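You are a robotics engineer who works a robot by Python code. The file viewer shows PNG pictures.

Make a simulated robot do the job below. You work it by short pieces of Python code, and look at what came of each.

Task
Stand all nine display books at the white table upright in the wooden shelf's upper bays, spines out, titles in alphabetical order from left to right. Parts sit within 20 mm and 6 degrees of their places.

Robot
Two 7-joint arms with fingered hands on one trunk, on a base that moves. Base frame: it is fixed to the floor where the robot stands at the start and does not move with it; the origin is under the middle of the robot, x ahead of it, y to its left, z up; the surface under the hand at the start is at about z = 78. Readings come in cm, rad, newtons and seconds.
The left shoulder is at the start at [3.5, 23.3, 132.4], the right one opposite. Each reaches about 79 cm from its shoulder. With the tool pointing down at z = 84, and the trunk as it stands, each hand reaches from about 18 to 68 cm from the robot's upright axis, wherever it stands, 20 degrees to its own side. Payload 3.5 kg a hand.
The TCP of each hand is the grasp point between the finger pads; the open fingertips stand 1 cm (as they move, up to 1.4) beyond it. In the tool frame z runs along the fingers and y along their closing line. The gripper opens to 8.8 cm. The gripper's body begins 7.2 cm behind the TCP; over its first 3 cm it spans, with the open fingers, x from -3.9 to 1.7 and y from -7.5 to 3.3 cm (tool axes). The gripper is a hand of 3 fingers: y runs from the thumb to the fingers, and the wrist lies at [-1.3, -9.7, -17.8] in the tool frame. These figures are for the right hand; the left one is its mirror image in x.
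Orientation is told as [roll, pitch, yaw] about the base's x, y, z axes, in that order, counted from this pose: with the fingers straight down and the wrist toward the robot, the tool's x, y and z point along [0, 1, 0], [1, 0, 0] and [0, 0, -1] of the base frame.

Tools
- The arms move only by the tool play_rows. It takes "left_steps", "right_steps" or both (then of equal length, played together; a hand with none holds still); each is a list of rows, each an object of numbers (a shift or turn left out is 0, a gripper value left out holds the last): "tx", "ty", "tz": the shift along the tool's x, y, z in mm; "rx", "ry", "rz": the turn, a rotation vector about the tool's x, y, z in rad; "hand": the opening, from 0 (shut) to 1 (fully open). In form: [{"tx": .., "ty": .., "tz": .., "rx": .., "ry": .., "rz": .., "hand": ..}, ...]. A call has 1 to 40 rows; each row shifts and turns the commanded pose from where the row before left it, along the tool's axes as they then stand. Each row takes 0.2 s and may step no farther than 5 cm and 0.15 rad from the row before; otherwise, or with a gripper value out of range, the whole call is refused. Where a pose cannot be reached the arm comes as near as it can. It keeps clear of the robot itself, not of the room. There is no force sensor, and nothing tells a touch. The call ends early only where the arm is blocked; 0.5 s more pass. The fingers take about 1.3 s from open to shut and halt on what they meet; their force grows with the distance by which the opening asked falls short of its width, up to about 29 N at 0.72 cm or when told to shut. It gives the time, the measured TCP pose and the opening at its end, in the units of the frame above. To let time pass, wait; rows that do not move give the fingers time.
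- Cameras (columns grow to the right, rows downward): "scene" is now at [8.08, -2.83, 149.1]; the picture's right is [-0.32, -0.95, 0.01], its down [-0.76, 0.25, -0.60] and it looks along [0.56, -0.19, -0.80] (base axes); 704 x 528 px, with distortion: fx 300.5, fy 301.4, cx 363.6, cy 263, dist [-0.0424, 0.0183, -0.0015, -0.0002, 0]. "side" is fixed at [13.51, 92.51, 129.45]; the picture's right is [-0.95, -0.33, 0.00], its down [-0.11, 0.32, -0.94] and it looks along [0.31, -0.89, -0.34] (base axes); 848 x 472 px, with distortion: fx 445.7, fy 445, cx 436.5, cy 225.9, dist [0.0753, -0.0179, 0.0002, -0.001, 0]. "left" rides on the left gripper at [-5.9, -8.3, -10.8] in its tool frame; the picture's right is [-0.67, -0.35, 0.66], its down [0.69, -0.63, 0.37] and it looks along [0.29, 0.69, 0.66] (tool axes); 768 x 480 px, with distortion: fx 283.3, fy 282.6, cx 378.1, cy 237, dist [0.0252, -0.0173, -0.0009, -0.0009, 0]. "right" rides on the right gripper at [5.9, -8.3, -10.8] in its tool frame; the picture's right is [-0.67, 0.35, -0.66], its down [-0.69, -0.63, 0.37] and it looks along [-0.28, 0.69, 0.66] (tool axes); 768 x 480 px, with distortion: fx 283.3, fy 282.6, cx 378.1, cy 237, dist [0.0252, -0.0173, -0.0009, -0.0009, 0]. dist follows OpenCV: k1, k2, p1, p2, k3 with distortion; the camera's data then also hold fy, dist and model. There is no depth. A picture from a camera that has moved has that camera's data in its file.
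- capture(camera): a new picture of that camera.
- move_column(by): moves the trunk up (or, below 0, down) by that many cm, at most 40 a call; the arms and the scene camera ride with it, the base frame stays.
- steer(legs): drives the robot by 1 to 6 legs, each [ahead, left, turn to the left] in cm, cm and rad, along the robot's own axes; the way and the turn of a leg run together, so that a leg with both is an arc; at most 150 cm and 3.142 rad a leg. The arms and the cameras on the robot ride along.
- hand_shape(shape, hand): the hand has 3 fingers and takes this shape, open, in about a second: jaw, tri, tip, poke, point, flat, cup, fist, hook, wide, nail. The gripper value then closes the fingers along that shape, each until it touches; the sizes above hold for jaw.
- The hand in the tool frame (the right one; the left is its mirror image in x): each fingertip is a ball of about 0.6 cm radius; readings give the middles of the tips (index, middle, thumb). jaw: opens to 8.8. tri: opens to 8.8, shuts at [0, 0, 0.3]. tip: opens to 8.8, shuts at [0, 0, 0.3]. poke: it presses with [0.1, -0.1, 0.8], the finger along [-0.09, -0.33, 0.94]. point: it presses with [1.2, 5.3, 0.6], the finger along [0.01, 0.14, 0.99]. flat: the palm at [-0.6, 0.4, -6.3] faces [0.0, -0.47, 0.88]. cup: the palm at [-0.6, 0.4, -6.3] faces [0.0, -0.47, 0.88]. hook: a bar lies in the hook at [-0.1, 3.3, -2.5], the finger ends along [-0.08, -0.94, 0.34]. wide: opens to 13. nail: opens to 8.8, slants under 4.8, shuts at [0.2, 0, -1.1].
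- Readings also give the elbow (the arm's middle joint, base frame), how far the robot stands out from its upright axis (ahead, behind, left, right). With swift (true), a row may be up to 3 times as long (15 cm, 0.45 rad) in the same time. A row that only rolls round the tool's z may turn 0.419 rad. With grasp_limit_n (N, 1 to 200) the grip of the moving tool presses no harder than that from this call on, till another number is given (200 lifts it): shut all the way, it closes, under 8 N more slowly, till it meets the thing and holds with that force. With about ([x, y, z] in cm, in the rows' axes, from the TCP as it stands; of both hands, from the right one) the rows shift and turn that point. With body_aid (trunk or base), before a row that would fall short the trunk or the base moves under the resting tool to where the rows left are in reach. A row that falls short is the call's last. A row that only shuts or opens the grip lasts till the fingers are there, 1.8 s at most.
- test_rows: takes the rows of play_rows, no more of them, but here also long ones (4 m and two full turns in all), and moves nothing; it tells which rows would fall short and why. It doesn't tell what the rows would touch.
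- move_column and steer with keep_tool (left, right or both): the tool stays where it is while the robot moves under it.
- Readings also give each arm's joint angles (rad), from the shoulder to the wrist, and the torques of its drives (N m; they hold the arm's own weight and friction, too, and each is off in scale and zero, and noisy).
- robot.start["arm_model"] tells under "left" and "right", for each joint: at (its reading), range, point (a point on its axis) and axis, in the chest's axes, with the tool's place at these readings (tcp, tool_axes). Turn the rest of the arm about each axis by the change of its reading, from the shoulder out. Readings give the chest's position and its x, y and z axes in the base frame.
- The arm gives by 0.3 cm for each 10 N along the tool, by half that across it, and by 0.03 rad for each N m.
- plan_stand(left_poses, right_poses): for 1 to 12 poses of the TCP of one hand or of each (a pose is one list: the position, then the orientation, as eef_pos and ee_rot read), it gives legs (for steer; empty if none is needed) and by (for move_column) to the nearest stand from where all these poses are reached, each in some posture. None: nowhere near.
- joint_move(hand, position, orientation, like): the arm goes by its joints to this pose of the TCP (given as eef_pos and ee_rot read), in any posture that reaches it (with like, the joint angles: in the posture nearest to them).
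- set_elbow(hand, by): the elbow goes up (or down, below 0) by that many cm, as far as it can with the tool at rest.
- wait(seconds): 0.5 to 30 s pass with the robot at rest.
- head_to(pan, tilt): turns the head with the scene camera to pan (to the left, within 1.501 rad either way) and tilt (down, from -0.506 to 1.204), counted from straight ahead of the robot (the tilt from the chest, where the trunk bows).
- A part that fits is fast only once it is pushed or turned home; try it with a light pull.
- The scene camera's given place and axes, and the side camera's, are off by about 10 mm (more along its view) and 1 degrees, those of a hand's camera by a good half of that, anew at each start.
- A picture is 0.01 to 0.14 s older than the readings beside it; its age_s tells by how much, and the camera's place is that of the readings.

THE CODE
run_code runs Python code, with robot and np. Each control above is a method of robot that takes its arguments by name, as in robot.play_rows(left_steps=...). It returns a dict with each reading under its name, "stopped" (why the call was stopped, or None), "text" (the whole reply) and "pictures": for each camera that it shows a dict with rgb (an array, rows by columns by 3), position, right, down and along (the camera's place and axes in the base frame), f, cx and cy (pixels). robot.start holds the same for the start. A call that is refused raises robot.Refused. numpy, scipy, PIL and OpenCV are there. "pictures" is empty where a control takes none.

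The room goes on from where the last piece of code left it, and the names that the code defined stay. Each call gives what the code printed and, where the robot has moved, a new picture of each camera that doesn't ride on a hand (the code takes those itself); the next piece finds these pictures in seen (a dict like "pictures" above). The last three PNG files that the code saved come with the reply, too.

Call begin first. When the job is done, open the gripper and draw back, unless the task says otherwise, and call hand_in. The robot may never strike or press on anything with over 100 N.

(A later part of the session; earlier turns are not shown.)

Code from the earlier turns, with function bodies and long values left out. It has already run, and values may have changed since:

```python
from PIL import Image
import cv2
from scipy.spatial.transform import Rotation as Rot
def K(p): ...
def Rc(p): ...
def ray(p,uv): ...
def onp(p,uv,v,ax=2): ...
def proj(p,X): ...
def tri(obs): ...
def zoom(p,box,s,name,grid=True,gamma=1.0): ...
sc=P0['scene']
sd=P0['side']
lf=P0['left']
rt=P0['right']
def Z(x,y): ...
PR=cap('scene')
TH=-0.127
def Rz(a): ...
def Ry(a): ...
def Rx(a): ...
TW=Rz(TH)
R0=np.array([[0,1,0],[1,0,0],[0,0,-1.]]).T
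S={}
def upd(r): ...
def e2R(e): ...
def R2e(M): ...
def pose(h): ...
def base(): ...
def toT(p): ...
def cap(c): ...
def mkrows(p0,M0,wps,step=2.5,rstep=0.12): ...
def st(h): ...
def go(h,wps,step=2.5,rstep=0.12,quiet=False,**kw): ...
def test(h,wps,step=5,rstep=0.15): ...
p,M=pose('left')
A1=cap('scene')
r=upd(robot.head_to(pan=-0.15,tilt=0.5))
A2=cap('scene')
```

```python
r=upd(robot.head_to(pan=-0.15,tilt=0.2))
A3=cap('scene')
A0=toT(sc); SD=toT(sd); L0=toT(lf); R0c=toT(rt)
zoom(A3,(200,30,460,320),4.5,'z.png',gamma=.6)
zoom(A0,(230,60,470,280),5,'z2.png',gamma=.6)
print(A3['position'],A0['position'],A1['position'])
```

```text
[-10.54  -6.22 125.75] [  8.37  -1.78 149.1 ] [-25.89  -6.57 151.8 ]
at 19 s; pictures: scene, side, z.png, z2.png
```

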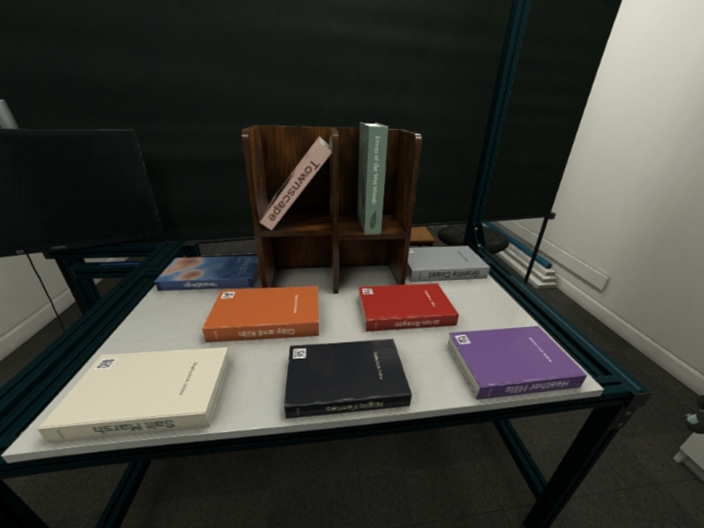

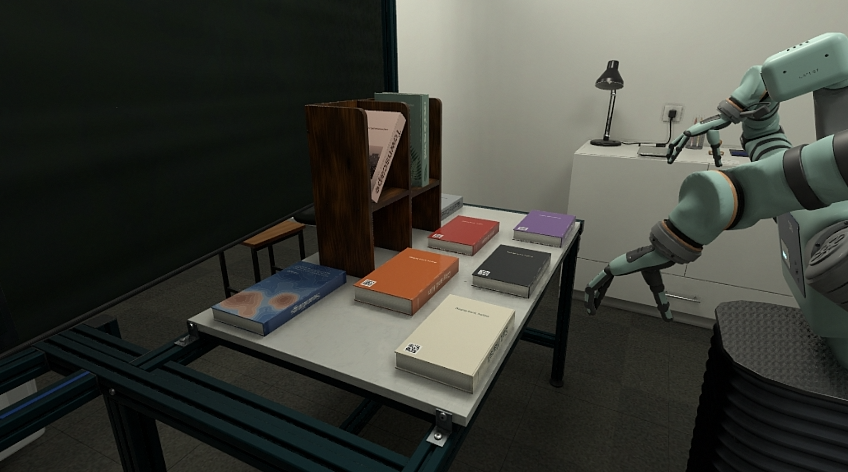

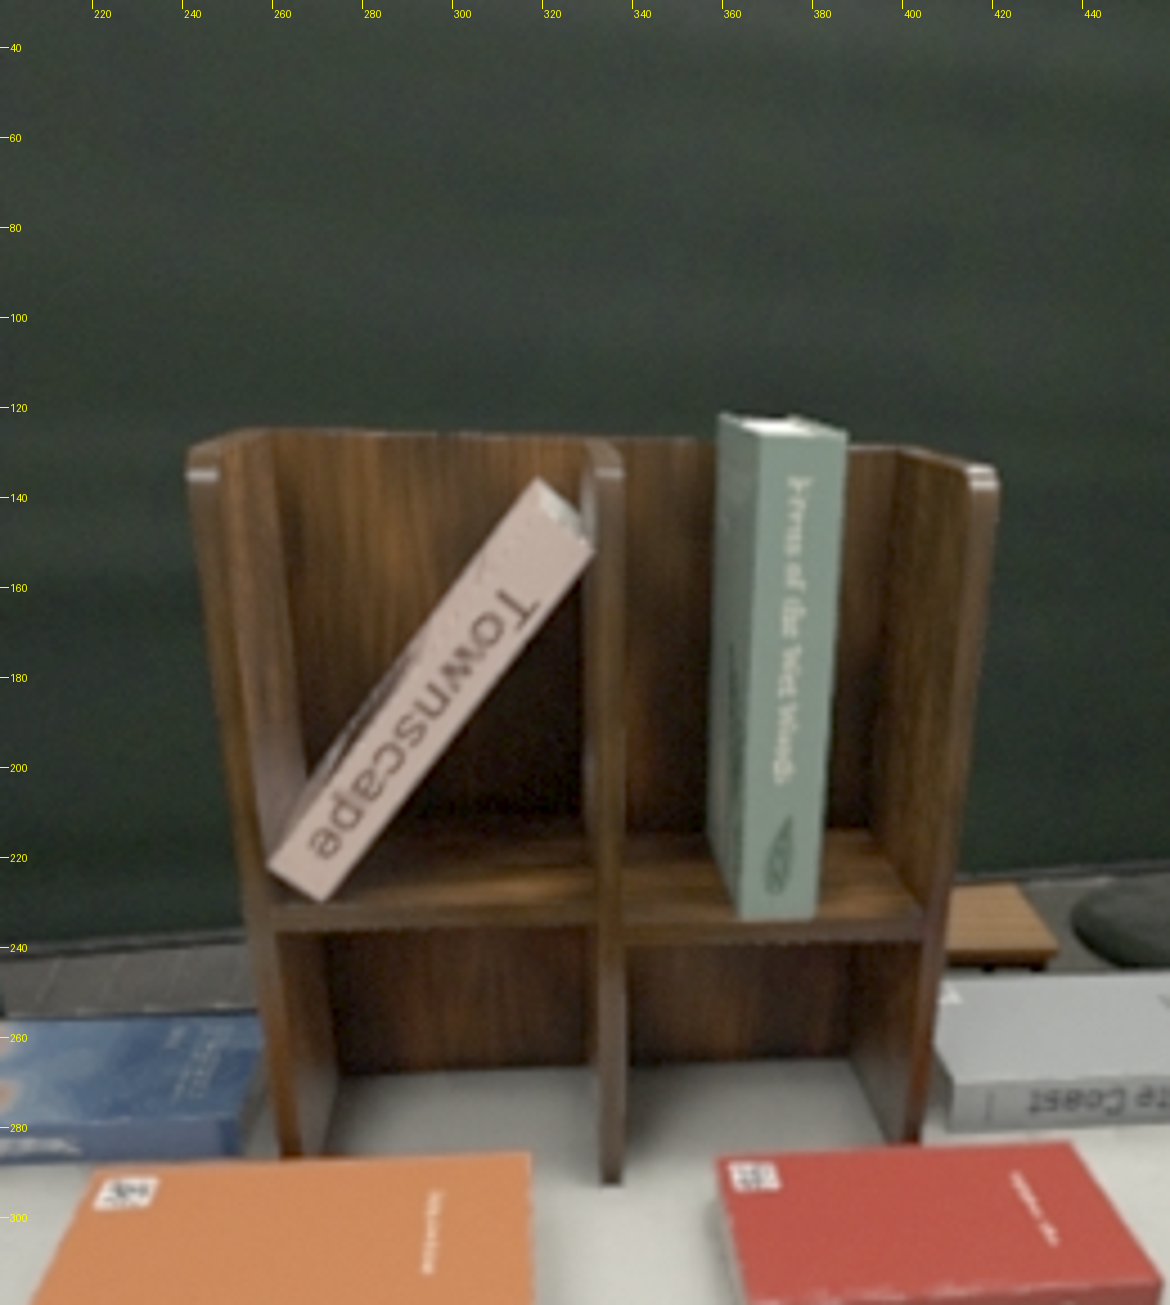

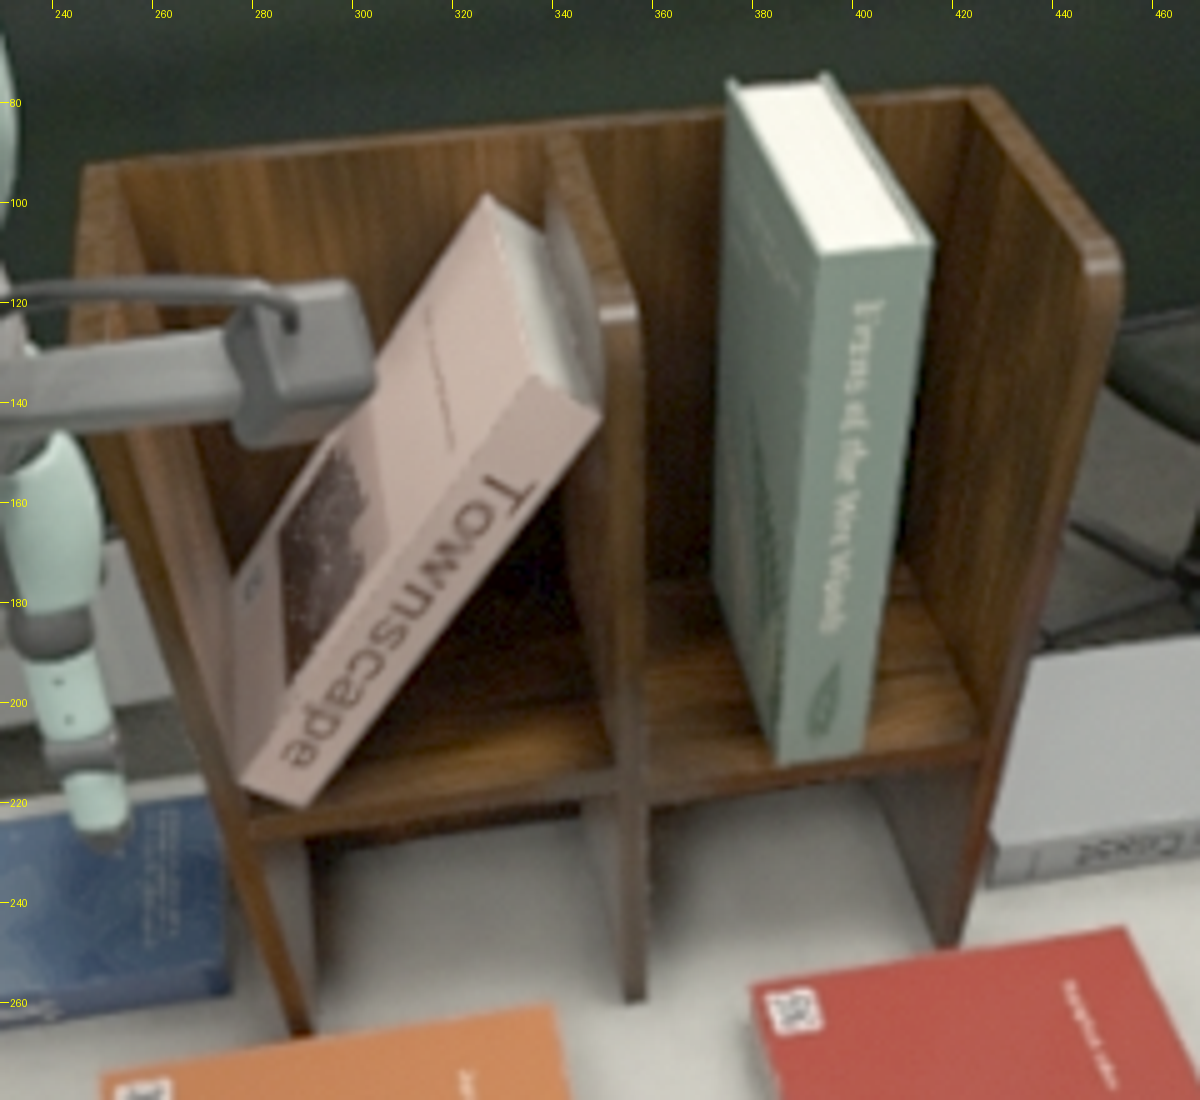

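```python
from scipy.optimize import least_squares
OBS=[]  # (pic, camname, pointname, uv)
def add(p,cam,x0,y0,s,d):
    for n,(X,Y) in d.items(): OBS.append((p,cam,n,np.array([x0+(X+.5)/s-.5,y0+(Y+.5)/s-.5])))
add(A3,'scene',200,30,4.5,dict(fTL=(760,432),fTR=(847,431),fBL=(741,918),fBR=(815,918),fTB=(720,414),tTR=(595,550),tBL=(268,864),tBR=(321,902),tTB=(537,478),div=(611,1186),oFR=(530,1153),oFL=(95,1169),rFL=(716,1158),rFR=(1072,1143)))
add(A0,'scene',230,60,5,dict(fTL=(820,254),fTR=(934,243),fBL=(778,765),fBR=(862,752),fTB=(729,78),tTL=(537,375),tTR=(600,413),tBL=(241,781),tBR=(302,808),tTB=(488,195),div=(635,1002),sBL=(86,166),oFL=(100,1073),oFR=(552,1005),rFL=(751,986),rFR=(1126,926)))
add(A0,'scene',130,60,3,dict(cNL=(97,1127),cNR=(450,1060),cFR=(442,856),cFL=(130,909),kNR=(918,958),kFR=(864,785),kFL=(602,830),pNL=(1086,924),pNR=(1345,866),pFR=(1248,707),pFL=(1008,750),oNL=(360,797),oNR=(659,745),rNL=(787,722),rNR=(1034,678),bNL=(156,618),bNR=(436,578),bFL=(175,508),gNL=(893,509),gNR=(1127,472),gFR=(1065,378),TFL=(45,1168),TFR=(1378,882),TBL=(172,498)))
add(SD,'side',170,70,3,dict(fTL=(757,72),fTR=(777,74),fBL=(757,350),fBR=(776,347),fTB=(614,68),tTL=(692,127),tTR=(708,150),tBL=(603,388),tBR=(620,398),sBL=(406,105),oFL=(552,648),oFR=(714,533),oNR=(866,564),oNL=(727,690),obNL=(726,736),rFL=(775,499),rFR=(866,437),rNR=(988,457),rNL=(908,522),rbNL=(907,555),cFL=(676,846),cFR=(842,673),cNR=(1035,721),cNL=(909,915),kFL=(907,614),kFR=(992,524),kNR=(1142,550),kNL=(1078,650),kbNL=(1077,683),pFL=(1030,478),pFR=(1090,421),pNL=(1175,503),pbNL=(1174,531),bFL=(126,712),bNR=(528,603),bNL=(281,758),bbNL=(282,797),TFL=(888,1042),TBL=(52,750),gNR=(879,380)))
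add(A2,'scene',120,130,3,dict(oFL=(290,170),oFR=(587,158),oNR=(594,263),oNL=(248,283),obNL=(261,324),rFL=(716,162),rFR=(961,152),rNR=(1016,243),rNL=(735,256),rbNL=(737,292),kFL=(513,331),kFR=(817,313),kNR=(864,458),kNL=(507,485),kbNL=(512,520),pFL=(984,296),pFR=(1250,280),pNR=(1368,414),pNL=(1059,442),pbNL=(1050,473),cFR=(328,336),cNR=(286,506),bFL=(131,73),bNL=(79,147),bbNL=(92,177),gFR=(1063,35),gNR=(1128,103),gNL=(879,112),div=(644,183)))
add(A3,'scene',0,0,1,dict(TFL=(1,457),TFR=(604,391),cNL=(38,429),cFL=(96,355)))
add(L0,'left',0,0,1,dict(tTL=(487,28),tTR=(505,25),tBL=(444,214),tBR=(464,209),oFL=(446,291),oFR=(562,217),oNR=(637,293),oNL=(484,364),rFL=(632,176),rNL=(724,245),kFL=(629,354),cFL=(422,438),cFR=(543,388),div=(586,201),sBL=(319,89),fBL=(619,99),fBR=(654,74)))
add(R0c,'right',0,0,1,dict(oFL=(143,110),oFR=(231,208),oNR=(159,246),oNL=(51,130),rFL=(263,247),rFR=(327,318),rNR=(286,369),rNL=(205,290),kFL=(96,239),kFR=(193,332),kNR=(102,408),pFL=(245,381),pFR=(323,455),pNL=(167,464),div=(248,226),fTL=(394,149),fTR=(409,171),fTB=(427,124),fBL=(306,220),fBR=(319,237),tBL=(219,97),tBR=(224,117),tTL=(331,100),tTR=(334,123)))
CAL={c:np.zeros(6) for c in['scene','side','left','right']}
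def corr(p,cam,c=None):
    c=CAL[cam] if c is None else c
    M=Rc(p); M2=M@Rot.from_rotvec(c[3:]).as_matrix(); q=dict(p)
    q['position']=p['position']+M@c[:3]; q['right'],q['down'],q['along']=M2.T; return q
def BA(extra=None,verbose=True):
    names=sorted({o[2] for o in OBS}); names=[n for n in names if sum(o[2]==n for o in OBS)>1]
    X0=np.array([tri([(corr(o[0],o[1]),o[3]) for o in OBS if o[2]==n])[0] for n in names])
    cams=list(CAL); groups={}
    for o in OBS:
        if o[2] in names: groups.setdefault(id(o[0]),[]).append(o)
    def res(x):
        C=x[:24].reshape(4,6);X=x[24:].reshape(-1,3);out=[]
        for g in groups.values():
            q=corr(g[0][0],g[0][1],C[cams.index(g[0][1])])
            out.append((proj(q,X[[names.index(o[2]) for o in g]])-np.array([o[3] for o in g])).ravel()/0.7)
        sig=np.array([[.8,.8,1.2,.015,.015,.015]]*2+[[.5,.5,.6,.009,.009,.009]]*2)
        out.append((C/sig).ravel())
        return np.concatenate(out)
    s=least_squares(res,np.r_[np.concatenate([CAL[c] for c in cams]),X0.ravel()],loss='soft_l1',x_scale='jac')
    for i,c in enumerate(cams): CAL[c]=s.x[6*i:6*i+6]
    X=dict(zip(names,s.x[24:].reshape(-1,3)))
    print('rms',np.sqrt(np.mean(s.fun**2))*.7)
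    for c in cams: print(c,CAL[c][:3],np.degrees(CAL[c][3:]))
    return X
X=BA()
for n in X: print(n,X[n])
```

```text
rms 0.6778529401021455
scene [-0.01  0.63 -0.04] [-0.03  0.14  0.19]
side [0.31 0.02 0.36] [-0.1   0.28 -0.21]
left [-0.09 -0.19  0.09] [-0.6   0.19 -0.05]
right [-0.32  0.04 -0.03] [ 0.26  0.04 -0.54]
TBL [85.16 40.92 77.9 ]
TFL [21.75 40.86 77.67]
TFR [ 21.39 -61.76  77.22]
bFL [80.29 38.51 80.92]
bNL [66.06 38.41 80.92]
bNR [65.9  12.31 80.91]
bbNL [66.15 38.64 78.  ]
cFL [37.47 35.99 81.47]
cFR [37.3  12.47 81.45]
cNL [22.78 35.68 81.45]
cNR [22.59 12.56 81.37]
div [ 60.58 -10.77  77.93]
fBL [ 60.71 -18.31  95.99]
fBR [ 60.81 -22.7   95.63]
fTB [ 75.71 -18.34 121.57]
fTL [ 60.51 -18.29 121.55]
fTR [ 60.31 -22.28 121.62]
gFR [ 79.63 -58.84  82.8 ]
gNL [ 64.93 -33.55  81.89]
gNR [ 64.93 -59.47  82.08]
kFL [37.12  0.14 80.96]
kFR [ 37.03 -21.52  80.95]
kNL [22.96  0.22 81.12]
kNR [ 22.81 -21.34  81.07]
kbNL [22.72  0.3  78.23]
oFL [58.65 19.05 81.84]
oFR [58.53 -5.79 81.84]
oNL [43.5  18.97 81.75]
oNR [43.01 -5.64 81.95]
obNL [43.39 19.22 78.07]
pFL [ 37.13 -34.33  81.45]
pFR [ 37.03 -56.66  81.4 ]
pNL [ 22.51 -34.03  81.33]
pNR [ 22.28 -56.4   81.46]
pbNL [ 22.35 -34.33  78.35]
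rFL [ 58.03 -16.95  81.33]
rFR [ 57.94 -39.68  81.26]
rNL [ 43.29 -16.58  81.78]
rNR [ 43.44 -39.35  81.39]
rbNL [ 43.69 -16.8   78.14]
sBL [ 76.64   9.16 120.06]
tBL [60.98  7.6  99.32]
tBR [60.78  5.07 97.33]
tTB [ 75.43  -7.5  117.8 ]
tTL [ 60.62  -7.57 117.87]
tTR [ 60.97  -9.83 115.78]
at 19 s; pictures: none, as the robot has not moved
```

```python
AM=robot.start['arm_model']
def fk(h,q):
    m=AM[h]; Rr=np.eye(3); t=np.zeros(3); pts=[];axs=[]
    for i in range(7):
        a=np.array(m['axis'][i]);a=a/np.linalg.norm(a); c=np.array(m['point'][i])
        pts.append(Rr@c+t);axs.append(Rr@a)
        Ri=Rot.from_rotvec(a*(q[i]-m['at'][i])).as_matrix()
        t=t+Rr@(c-Ri@c); Rr=Rr@Ri
    return Rr@np.array(m['tcp'])+t, Rr@np.array(m['tool_axes']).T, np.array(pts), np.array(axs)
def chest():
    return TW.T@np.array(S['chest position']), TW.T@np.array(S['chest axes']).T
for h in('left','right'):
    p,M,pts,_=fk(h,S[h+'_joint angles']); c,C=chest()
    print(c+C@p,pose(h)[0],np.degrees(Rot.from_matrix((C@M).T@pose(h)[1]).as_rotvec()))
print(chest(),base())
def ik(h,p,M,ch,q0,w0=0.02,it=60):
    c,C=ch; p=C.T@(np.array(p)-c); M=C.T@M; q=np.array(q0,float); rg=np.array(AM[h]['range'])
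    for k in range(it):
        pp,MM,pts,axs=fk(h,q)
        e=np.r_[(p-pp)/20,Rot.from_matrix(M@MM.T).as_rotvec()]
        if np.linalg.norm(e)<2e-3: break
        J=np.vstack([np.cross(axs,pp-pts).T/20,axs.T])
        W=np.ones(7)
        dq=J.T@np.linalg.solve(J@J.T+1e-3*np.eye(6),e)
        lim=((q<=rg[:,0]+.031)&(dq<0))|((q>=rg[:,1]-.031)&(dq>0))
        if lim.any():
            J[:,lim]=0; dq=J.T@np.linalg.solve(J@J.T+1e-3*np.eye(6),e)
        q=np.clip(q+dq*min(1,0.4/max(1e-9,abs(dq).max())),rg[:,0]+.03,rg[:,1]-.03)
    return q,np.linalg.norm(e),c+C@pts[3]
def Mbook(a):
    # z forward; a=0: thumb on top (y down); a=pi/2: thumb on left (y to the right)
    return Rx(-a)@np.array([[0,-1,0],[0,0,-1],[1,0,0.]]).T
print(Mbook(0),Mbook(np.pi/2))
rng=np.random.default_rng(0)
def sols(h,p,M,ch,n=30):
    rg=np.array(AM[h]['range']);out=[]
    for i in range(n):
        q,e,el=ik(h,p,M,ch,rng.uniform(rg[:,0],rg[:,1]))
        if e<5e-3: out.append((min((q-rg[:,0]).min(),(rg[:,1]-q).min()),q,el))
    out.sort(key=lambda o:-o[0]); return out
ch=(np.array([-30,0,120.]),Ry(0.1))
for h,sg in(('left',1),('right',-1)):
    for nm,p,M in[('pickA',[19.6,sg*20,80],Mbook(0)),('placeA',[35,sg*15,107],Mbook(np.pi/2)),('pickB',[19.6,sg*20,80],Mbook(np.pi)),('placeB',[35,sg*15,107],Mbook(1.5*np.pi))]:
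        s=sols(h,p,M,ch); print(h,nm,len(s))
        for o in s[:4]: print('   ',round(o[0],2),o[1],o[2])
```

```text
[ 1.74 27.91 94.75] [ 2.01 27.76 94.6 ] [ 0.08  0.18 -0.11]
[ -6.58 -32.2  106.99] [ -6.39 -32.41 106.92] [0.08 0.17 0.09]
(array([-30.18,  -4.6 , 103.97]), array([[ 0.96,  0.  ,  0.28],
       [-0.  ,  1.  , -0.  ],
       [-0.28,  0.  ,  0.96]])) [-35.92  -4.27   0.  ]
[[ 0.  0.  1.]
 [-1.  0.  0.]
 [ 0. -1.  0.]] [[ 0.  0.  1.]
 [-0. -1.  0.]
 [ 1. -0.  0.]]
left pickA 8
    0.72 [ 0.21  0.52 -0.67  1.79  0.01 -1.09 -1.82] [-19.87  37.26  93.09]
    0.68 [ 0.08  0.28 -0.42  1.79 -0.   -0.99 -2.22] [-24.    31.33  90.38]
    0.31 [ 0.52  0.77 -1.11  1.81  2.55  1.22  1.16] [-12.23  41.93  99.15]
    0.19 [ 1.34  0.7  -2.2   1.8   2.67  1.4   2.03] [  2.75  35.22 113.2 ]
left placeA 20
    0.84 [ 0.74  0.77 -0.57  1.67  0.78 -0.25 -1.24] [ -5.9   41.17 103.85]
    0.83 [ 1.11  1.04 -1.19  1.69 -0.83 -0.35  0.81] [ -2.86  44.28 114.5 ]
    0.82 [ 1.43  1.08 -1.66  1.69 -0.89 -0.61  1.25] [ -0.8   42.99 121.15]
    0.37 [ 0.74  0.77 -0.57  1.67 -2.49  0.25  1.78] [ -5.9   41.16 103.84]
left pickB 21
    0.67 [ 0.61  0.38 -1.54  0.78  0.86  2.2  -1.23] [-9.98 31.03 94.64]
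    0.56 [ 0.29  0.16 -0.46  0.77  0.07  1.65 -0.75] [-17.53  27.09  90.74]
    0.51 [ 0.27  0.11 -0.33  0.76 -0.06  1.61 -0.69] [-18.04  26.05  90.52]
    0.48 [ 0.26  0.08 -0.25  0.76 -0.14  1.6  -0.65] [-18.3   25.36  90.42]
left placeB 18
    0.75 [ 0.96  0.34 -0.82  1.44  1.76  2.   -0.84] [ -0.33  27.84 102.6 ]
    0.72 [ 1.07  0.44 -1.01  1.44  1.86  2.14 -0.79] [  1.55  29.39 105.94]
    0.66 [ 0.88  0.26 -0.68  1.43  1.69  1.87 -0.86] [ -1.85  26.14 100.44]
    0.63 [ 1.11  0.46 -1.08  1.45  0.29 -2.18 -2.37] [  2.12  29.72 107.13]
right pickA 8
    0.72 [ 0.18  0.49 -0.62  1.79  0.01 -1.06 -1.89] [-20.75 -36.27  92.63]
    0.72 [ 0.25  0.57 -0.73  1.8   0.02 -1.1  -1.74] [-18.84 -38.21  94.03]
    0.71 [ 0.5   0.77 -1.09  1.81  0.08 -1.21 -1.33] [-12.71 -41.71  98.96]
    0.7 [ 0.53  0.78 -1.14  1.81  0.09 -1.22 -1.28] [-11.89 -41.94  99.67]
right placeA 15
    0.78 [ 0.98  0.38 -0.86  1.45  1.79  2.03 -0.82] [  0.07 -28.26 103.37]
    0.69 [ 0.9   0.29 -0.72  1.44  1.71  1.91 -0.85] [ -1.46 -26.66 101.05]
    0.62 [ 1.19  0.51 -1.2   1.45  0.45 -2.24 -2.24] [  3.06 -30.03 109.49]
    0.6 [ 1.71  0.5  -1.97  1.45  1.18 -2.23 -1.67] [  6.11 -25.57 122.82]
right pickB 10
    0.74 [ 0.47  0.35 -1.16  0.78  0.63  1.96 -1.07] [-13.03 -30.67  93.08]
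    0.7 [ 0.39  0.3  -0.9   0.77  0.45  1.82 -0.96] [-14.98 -29.72  92.06]
    0.37 [ 0.73  0.37 -1.86  0.78 -0.27 -2.42 -2.63] [ -7.59 -29.96  96.05]
    0.3 [ 0.79  0.34 -2.04  0.77  1.1   2.56 -1.41] [ -6.42 -29.09  96.72]
right placeB 18
    0.84 [ 0.78  0.83 -0.65  1.67  0.55 -0.2  -0.97] [ -5.58 -41.95 105.5 ]
    0.83 [ 0.96  0.98 -0.96  1.68 -0.6  -0.23  0.41] [ -4.01 -43.85 111.07]
    0.83 [ 0.96  0.98 -0.97  1.68 -0.61 -0.23  0.42] [ -3.99 -43.87 111.15]
    0.83 [ 1.07  1.03 -1.13  1.69 -0.82 -0.32  0.76] [ -3.21 -44.12 113.8 ]
at 19 s; pictures: none, as the robot has not moved
```

```python
r=upd(robot.move_column(by=15)); print(chest(),base()); st('left'); st('right')
def jm(h,p,M,like=None):
    kw={} if like is None else dict(like=[float(v) for v in like])
    r=upd(robot.joint_move(hand=h,position=[float(v) for v in TW@np.array(p,float)],orientation=[float(v) for v in R2e(TW@M)],**kw))
    if r['stopped']: print('STOPPED',r['stopped'])
    st(h); return r
MP=Mbook(np.pi/2); MK=Mbook(0); MD=Ry(np.pi/2)@MP
print(MD)
ch=chest()
for nm,p,M in[('drag',[10,20,84],MD),('place',[25,20,107],MP),('pick',[12,20,80],MK)]:
    s=sols('left',p,M,ch,40); print(nm,len(s))
    for o in s[:7]: print('   ',round(o[0],2),o[1],o[2])
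test('left',[([20,22,110],MP)])
```

```text
(array([-35.91,  -4.52, 119.74]), array([[ 1.  ,  0.  ,  0.09],
       [-0.  ,  1.  , -0.  ],
       [-0.09,  0.  ,  1.  ]])) [-35.92  -4.27   0.  ]
left p [  1.98  27.94 109.43] x [0. 1. 0.] y [ 0.99  0.   -0.11] z [-0.11  0.   -0.99] gap 8.73 q [0.145, 2.368, -0.089, 2.309, 1.934, -0.745, 1.063] elb [-29.04  40.75 140.98]
right p [ -6.28 -32.47 121.73] x [-0.  1.  0.] y [ 1.  0. -0.] z [-0.  0. -1.] gap 8.76 q [0.108, 1.831, 0.845, 2.423, 2.452, -1.892, 1.655] elb [-29.15 -57.05 129.47]
[[ 1. -0.  0.]
 [-0. -1.  0.]
 [ 0. -0. -1.]]
drag 27
    1.01 [ 0.72  1.01 -0.81  1.5  -1.74  1.33  1.54] [-14.23  41.63 107.49]
    1.0 [ 1.11  1.15 -1.46  1.52 -1.17  0.94  1.49] [-10.69  41.94 115.73]
    0.97 [ 1.2   1.15 -1.6   1.51 -1.05  0.88  1.44] [ -9.87  41.49 117.24]
    0.86 [ 1.27  1.15 -1.7   1.51 -0.94  0.84  1.4 ] [ -9.26  41.06 118.35]
    0.82 [ 0.59  0.86 -0.52  1.5   2.04 -1.57 -0.74] [-15.65  39.68 103.11]
    0.78 [ 0.64  0.92 -0.62  1.5   2.08 -1.48 -0.78] [-15.16  40.58 104.75]
    0.77 [ 0.65  0.93 -0.65  1.5   2.09 -1.46 -0.79] [-15.03  40.76 105.15]
place 21
    0.73 [ 0.44  0.43  0.12  1.79  1.51 -0.88 -2.  ] [-18.2   31.36  94.96]
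    0.73 [ 0.46  0.82 -0.22  1.79 -1.78  0.42  0.95] [-18.64  39.99 101.14]
    0.72 [ 0.61  1.12 -0.6   1.8  -1.12  0.02  0.75] [-17.47  44.38 108.93]
    0.72 [ 0.62  1.13 -0.62  1.8  -0.38  0.01  0.01] [-17.39  44.49 109.27]
    0.72 [ 0.62  1.13 -0.62  1.8  -0.07  0.01 -0.29] [-17.37  44.51 109.34]
    0.72 [ 0.62  1.13 -0.62  1.8   0.05  0.01 -0.41] [-17.37  44.52 109.36]
    0.72 [ 0.63  1.14 -0.63  1.8   0.45  0.01 -0.81] [-17.35  44.55 109.46]
pick 16
    0.65 [ 0.    0.42 -0.39  1.86  0.07 -0.94 -2.22] [-31.82  30.76  91.35]
    0.64 [ 0.17  0.7  -0.71  1.87  0.03 -1.03 -1.73] [-26.78  37.45  95.54]
    0.64 [ 0.32  0.83 -0.92  1.88  0.03 -1.09 -1.47] [-23.16  39.81  98.58]
    0.63 [ 0.92  0.97 -1.73  1.89  0.1  -1.28 -0.75] [-11.52  39.85 108.3 ]
    0.63 [ 0.74  0.98 -1.49  1.89  0.07 -1.23 -0.94] [-14.69  40.88 105.68]
    0.51 [ 1.17  0.9  -2.06  1.88  0.16 -1.35 -0.47] [ -7.16  36.93 111.87]
    0.33 [ 1.    0.96 -1.83  1.89  2.53  1.3   1.75] [-10.13  39.13 109.45]
15 every row is in reach
left fingertips at the last pose, as now bent (base frame): [[22.1, 14.3, 109.7], [22.2, 14.2, 111.1], [23.3, 24.2, 110.2]]
at 22 s; pictures: scene, side
```

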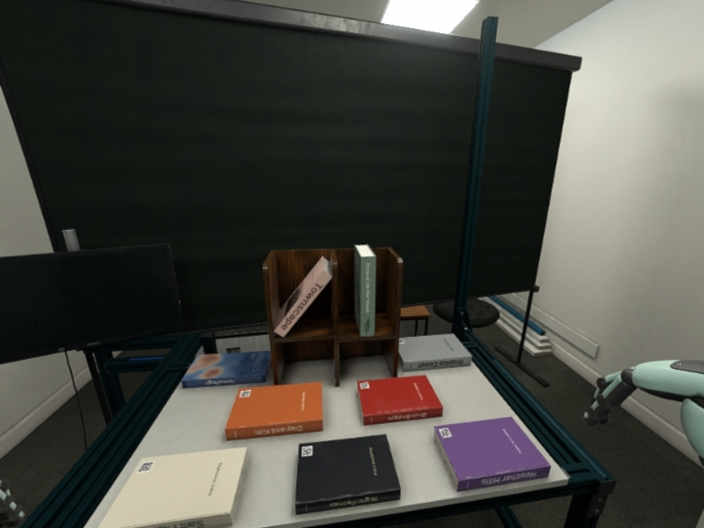

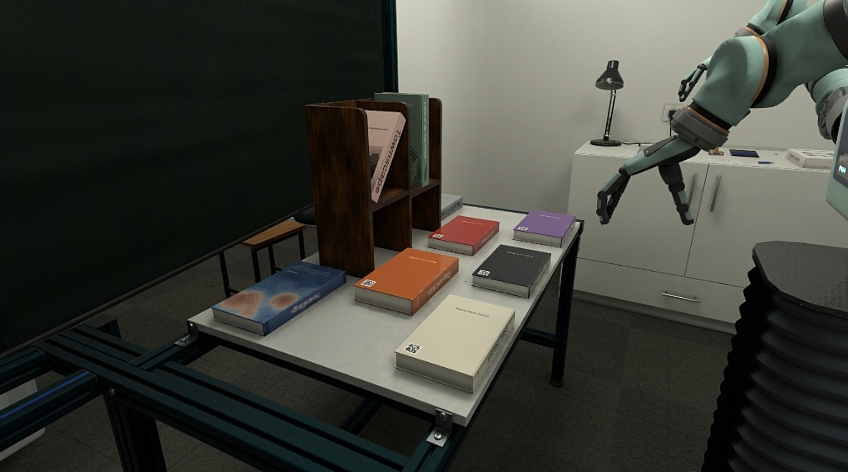

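```python
r=upd(robot.head_to(pan=-0.05,tilt=0.55))
jm('left',[22,20,108],MP,like=[0.45,0.55,0,1.79,1.4,-0.7,-1.85])
print(S['left_fingertips'], [ (k,v) for k,v in S.items() if 'allow' in k])
H1=cap('left'); Image.fromarray(H1['rgb']).save('l.png')
```

```text
left p [ 21.94  19.95 108.01] x [0. 0. 1.] y [ 0. -1.  0.] z [ 1.  0. -0.] gap 8.77 q [0.489, 1.143, -0.482, 1.929, 0.902, -0.079, -1.236] elb [-20.18  45.16 108.67]
[[-0.51, 4.91, 0.2], [0.95, 5.0, 0.27], [0.03, -5.02, 0.06]] [("left joints allow a turn about the tool's z of", [1.396, -1.047])]
at 25 s; pictures: scene, side, l.png
```

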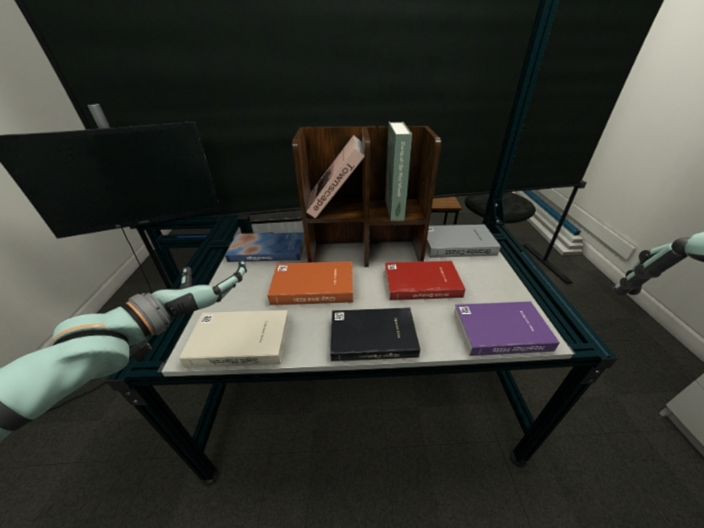

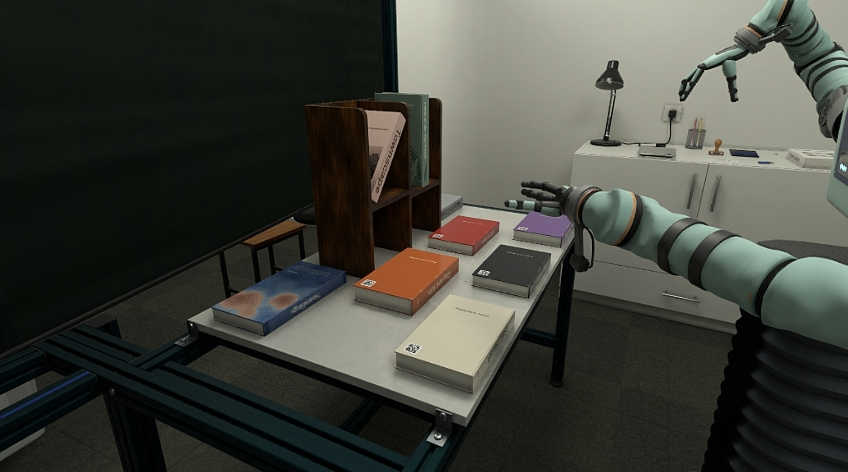

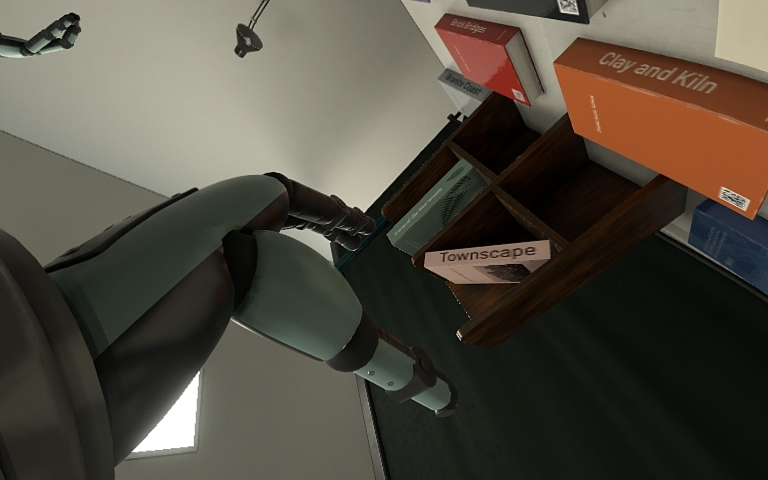

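```python
from PIL import ImageDraw
def ortho(p,ax,val,ur,vr,s,name=None,gamma=.7,grid=5,marks=()):
    # ax=0: plane x=val, u = -y (left to right), v = z ; ax=2: plane z=val, u=-y, v=x ; ax=1: plane y=val, u=x(decreasing), v=z
    W=int((ur[0]-ur[1])*s);H=int((vr[1]-vr[0])*s)
    U,V=np.meshgrid(ur[0]-(np.arange(W)+.5)/s,vr[1]-(np.arange(H)+.5)/s); C=np.full_like(U,val)
    Pn={0:(C,U,V),2:(V,U,C),1:(U,C,V)}[ax]; Pn=np.stack(Pn,-1)
    Y=(Pn-p['position'])@Rc(p); z=np.maximum(Y[...,2],1e-3); x=Y[...,0]/z;y=Y[...,1]/z;r2=x*x+y*y
    k1,k2,p1,p2,k3=p['dist']; f=1+k1*r2+k2*r2*r2
    u=p['f']*(x*f+2*p1*x*y+p2*(r2+2*x*x))+p['cx']; v=p['fy']*(y*f+p1*(r2+2*y*y)+2*p2*x*y)+p['cy']
    u[r2>3.3]=-100
    a=cv2.remap(p['rgb'],u.astype(np.float32),v.astype(np.float32),cv2.INTER_CUBIC)
    a=(255*(a/255.)**gamma).astype(np.uint8); im=Image.fromarray(a); d=ImageDraw.Draw(im)
    for g in range(int(np.ceil(ur[1])),int(ur[0])+1):
        X=(ur[0]-g)*s; d.line([(X,0),(X,10 if g%grid==0 else 4)],fill=(255,255,0))
        if g%grid==0: d.text((X+2,10),str(g),fill=(255,255,0))
    for g in range(int(np.ceil(vr[0])),int(vr[1])+1):
        Yy=(vr[1]-g)*s; d.line([(0,Yy),(10 if g%grid==0 else 4,Yy)],fill=(255,255,0))
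        if g%grid==0: d.text((12,Yy-5),str(g),fill=(255,255,0))
    for gu in range(int(np.ceil(ur[1]/grid))*grid,int(ur[0])+1,grid):
        for gv in range(int(np.ceil(vr[0]/grid))*grid,int(vr[1])+1,grid):
            X=(ur[0]-gu)*s;Yy=(vr[1]-gv)*s; d.line([(X-2,Yy),(X+2,Yy)],fill=(0,255,255)); d.line([(X,Yy-2),(X,Yy+2)],fill=(0,255,255))
    for m in marks:
        d.line([((ur[0]-a)*s,(vr[1]-b)*s) for a,b in m],fill=(255,0,255))
    if name: im.save(name)
    return im
def cc(c): return corr(cap(c),c)
def drive(x,y,a=0,**kw):
    b=base(); d=Rz(-b[2])@np.array([x-b[0],y-b[1],0])
    r=upd(robot.steer(legs=[[float(d[0]),float(d[1]),float(a-b[2])]],**kw))
    if r['stopped']: print('STOPPED',r['stopped'])
    print('base',base())
r=upd(robot.set_elbow(hand='left',by=-10)); st('left')
drive(-14,-22); st('left'); st('right')
H2=cap('left'); A4=cap('scene')
zoom(H2,(380,0,768,400),3,'l.png',gamma=.6)
ortho(corr(A4,'scene'),0,60.5,(15,-35),(90,125),24,'o.png')
```

```text
left p [ 21.96  19.93 108.02] x [0. 0. 1.] y [-0. -1.  0.] z [ 1. -0. -0.] gap 8.77 q [0.356, 0.728, -0.066, 1.92, 1.47, -0.585, -1.852] elb [-20.91  38.55  98.74]
base [-14.12 -22.28   0.  ]
left p [ 44.06   2.12 108.03] x [-0. -0.  1.] y [-0. -1. -0.] z [ 1. -0.  0.] gap 8.77 q [0.354, 0.728, -0.068, 1.923, 1.463, -0.579, -1.852] elb [ 1.12 20.63 98.53]
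right p [ 15.57 -50.11 121.69] x [0. 1. 0.] y [ 1. -0. -0.] z [-0.  0. -1.] gap 8.76 q [0.106, 1.827, 0.845, 2.429, 2.447, -1.89, 1.656] elb [ -7.56 -74.76 129.26]
at 29 s; pictures: scene, side, l.png, o.png
```

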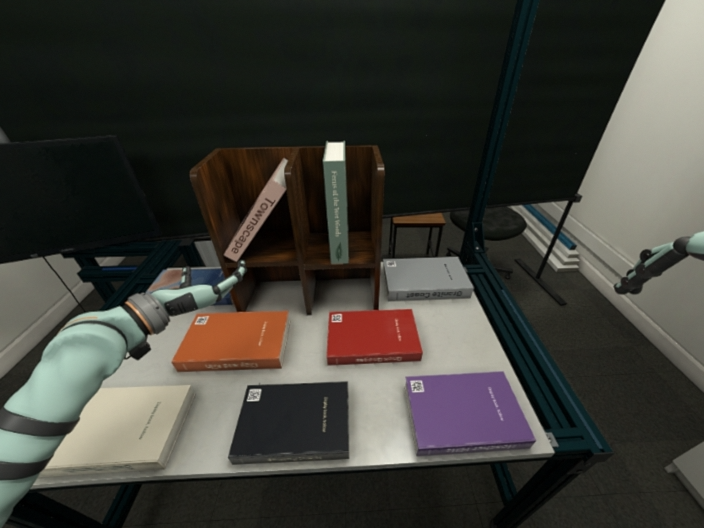

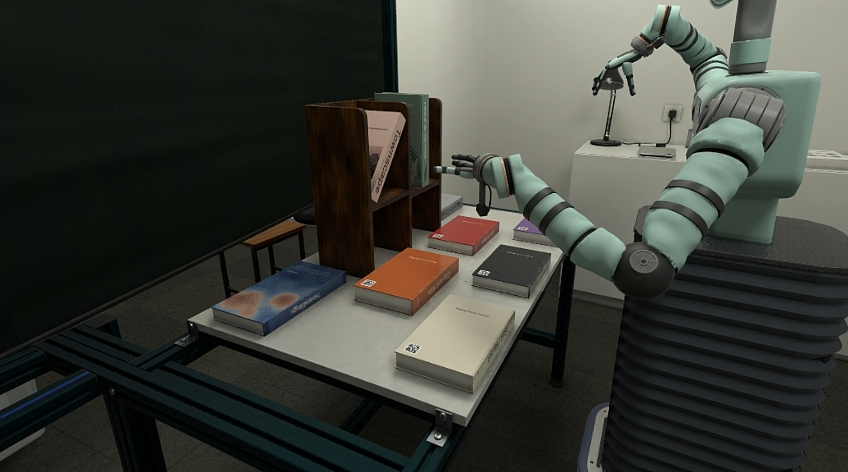

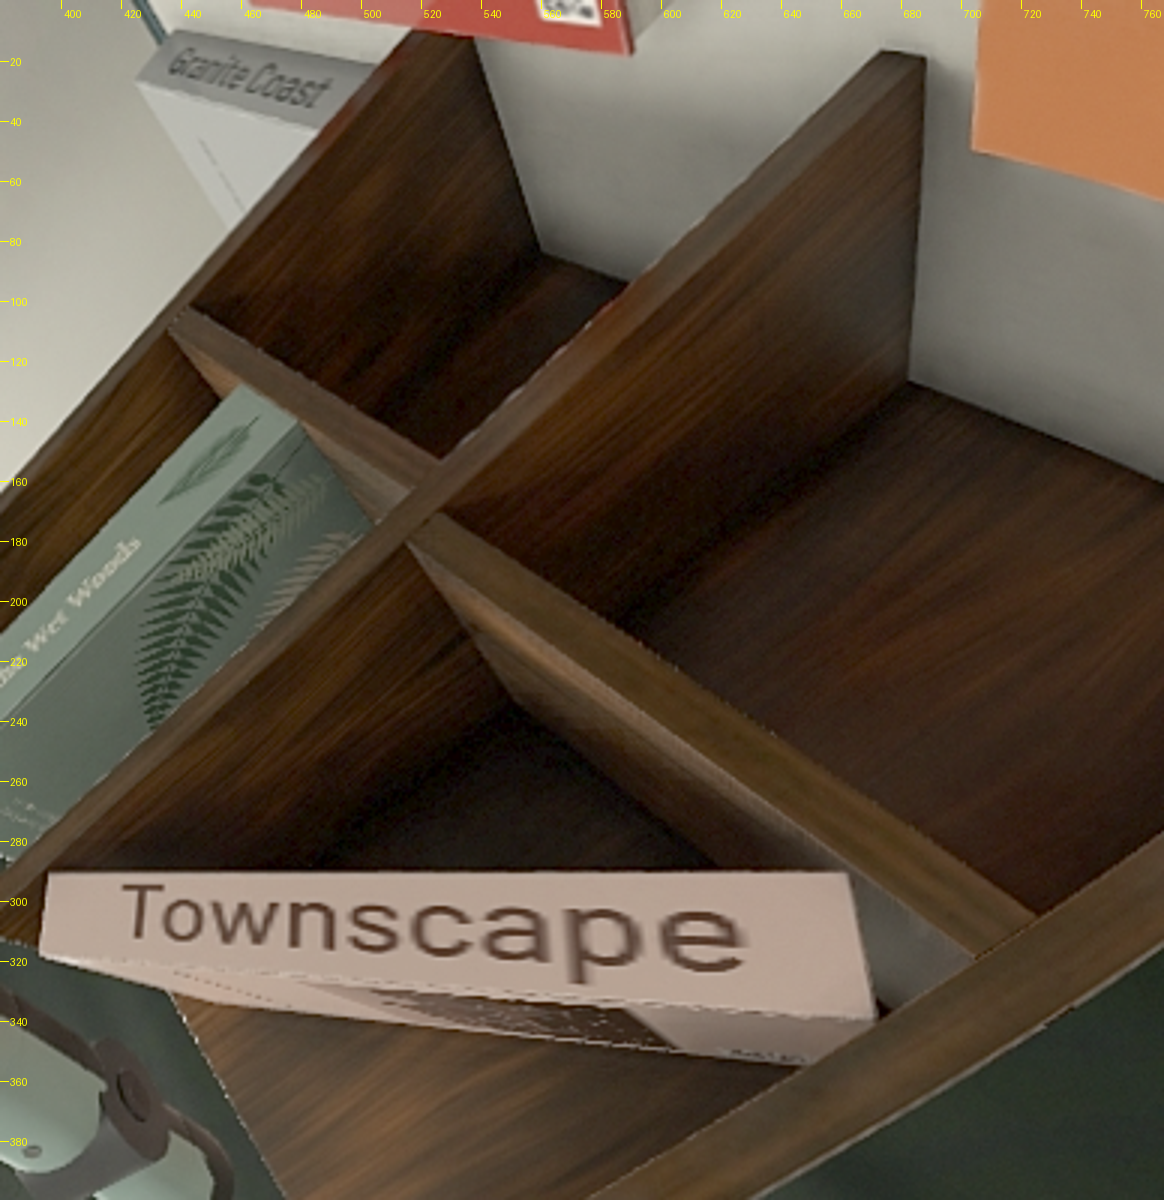

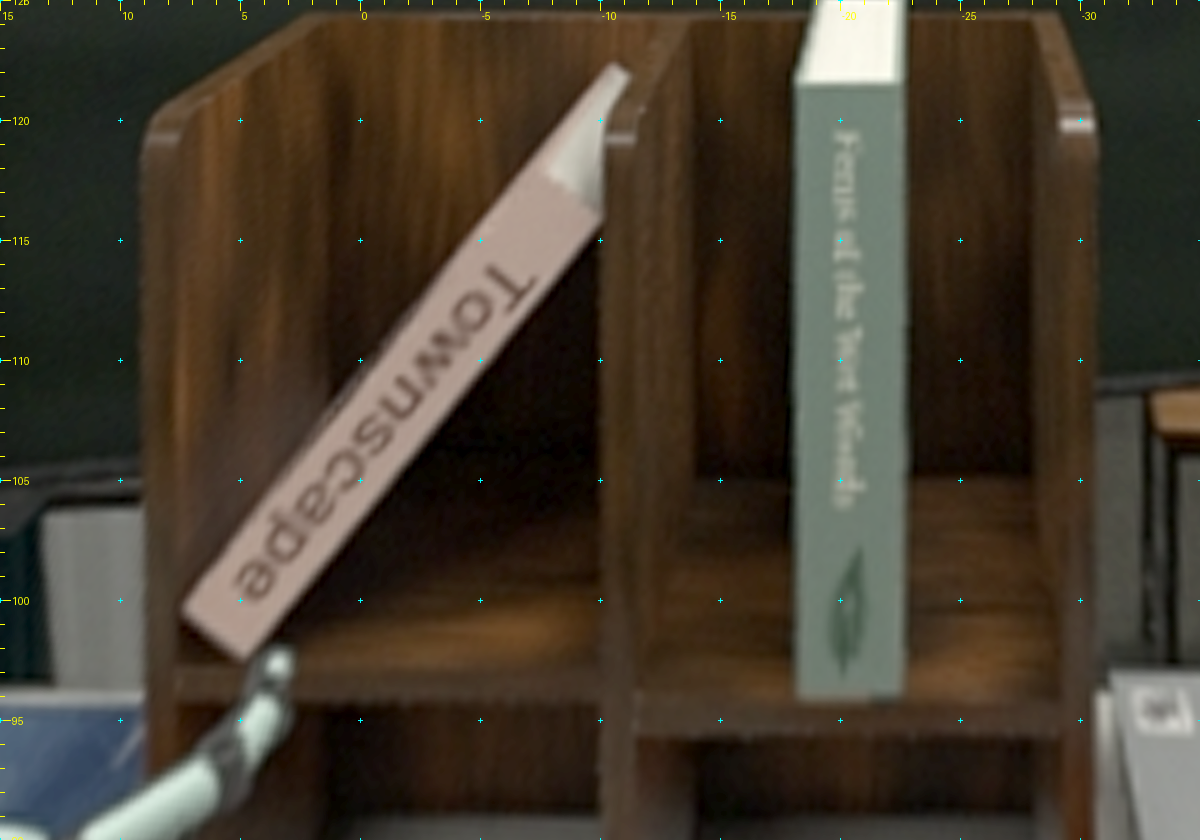

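```python
add(H2,'left',380,0,3,dict(tTR=(48,872),tTL=(40,955),tBR=(848,873),tBL=(878,1018),fBR=(243,383),fBL=(298,421),div=(903,54),oFR=(973,148),rFL=(633,53),gNR=(136,78),SlR=(410,542),SlL=(977,958),SrR=(170,329),bk=(908,380),bk2=(541,252)))
go('left',[([44,-18,112],Rz(0.2)@MP)],step=3)
H3=cap('left')
go('left',[([44,-8,116],Rz(0.3)@Rx(np.pi/2*0.8)@MP)],step=3)
H4=cap('left')
zoom(H3,(340,0,768,420),3,'l.png',gamma=.6)
zoom(H4,(340,60,768,480),3,'l2.png',gamma=.6)
```

```text
left p [ 44.14 -18.06 112.1 ] x [0. 0. 1.] y [ 0.2  -0.98 -0.  ] z [ 0.98  0.2  -0.  ] gap 8.77 q [0.614, 0.133, -0.358, 1.995, 0.267, -0.988, -0.993] elb [ 8.17  2.76 95.02]
left p [ 43.77  -7.85 115.85] x [ 0.28 -0.91  0.31] y [ 0.09 -0.29 -0.95] z [0.96 0.29 0.  ] gap 8.77 q [1.011, 0.4, -0.408, 1.977, 1.047, -2.363, -1.105] elb [ 17.32   7.38 105.68]
at 34 s; pictures: scene, side, l.png, l2.png
```

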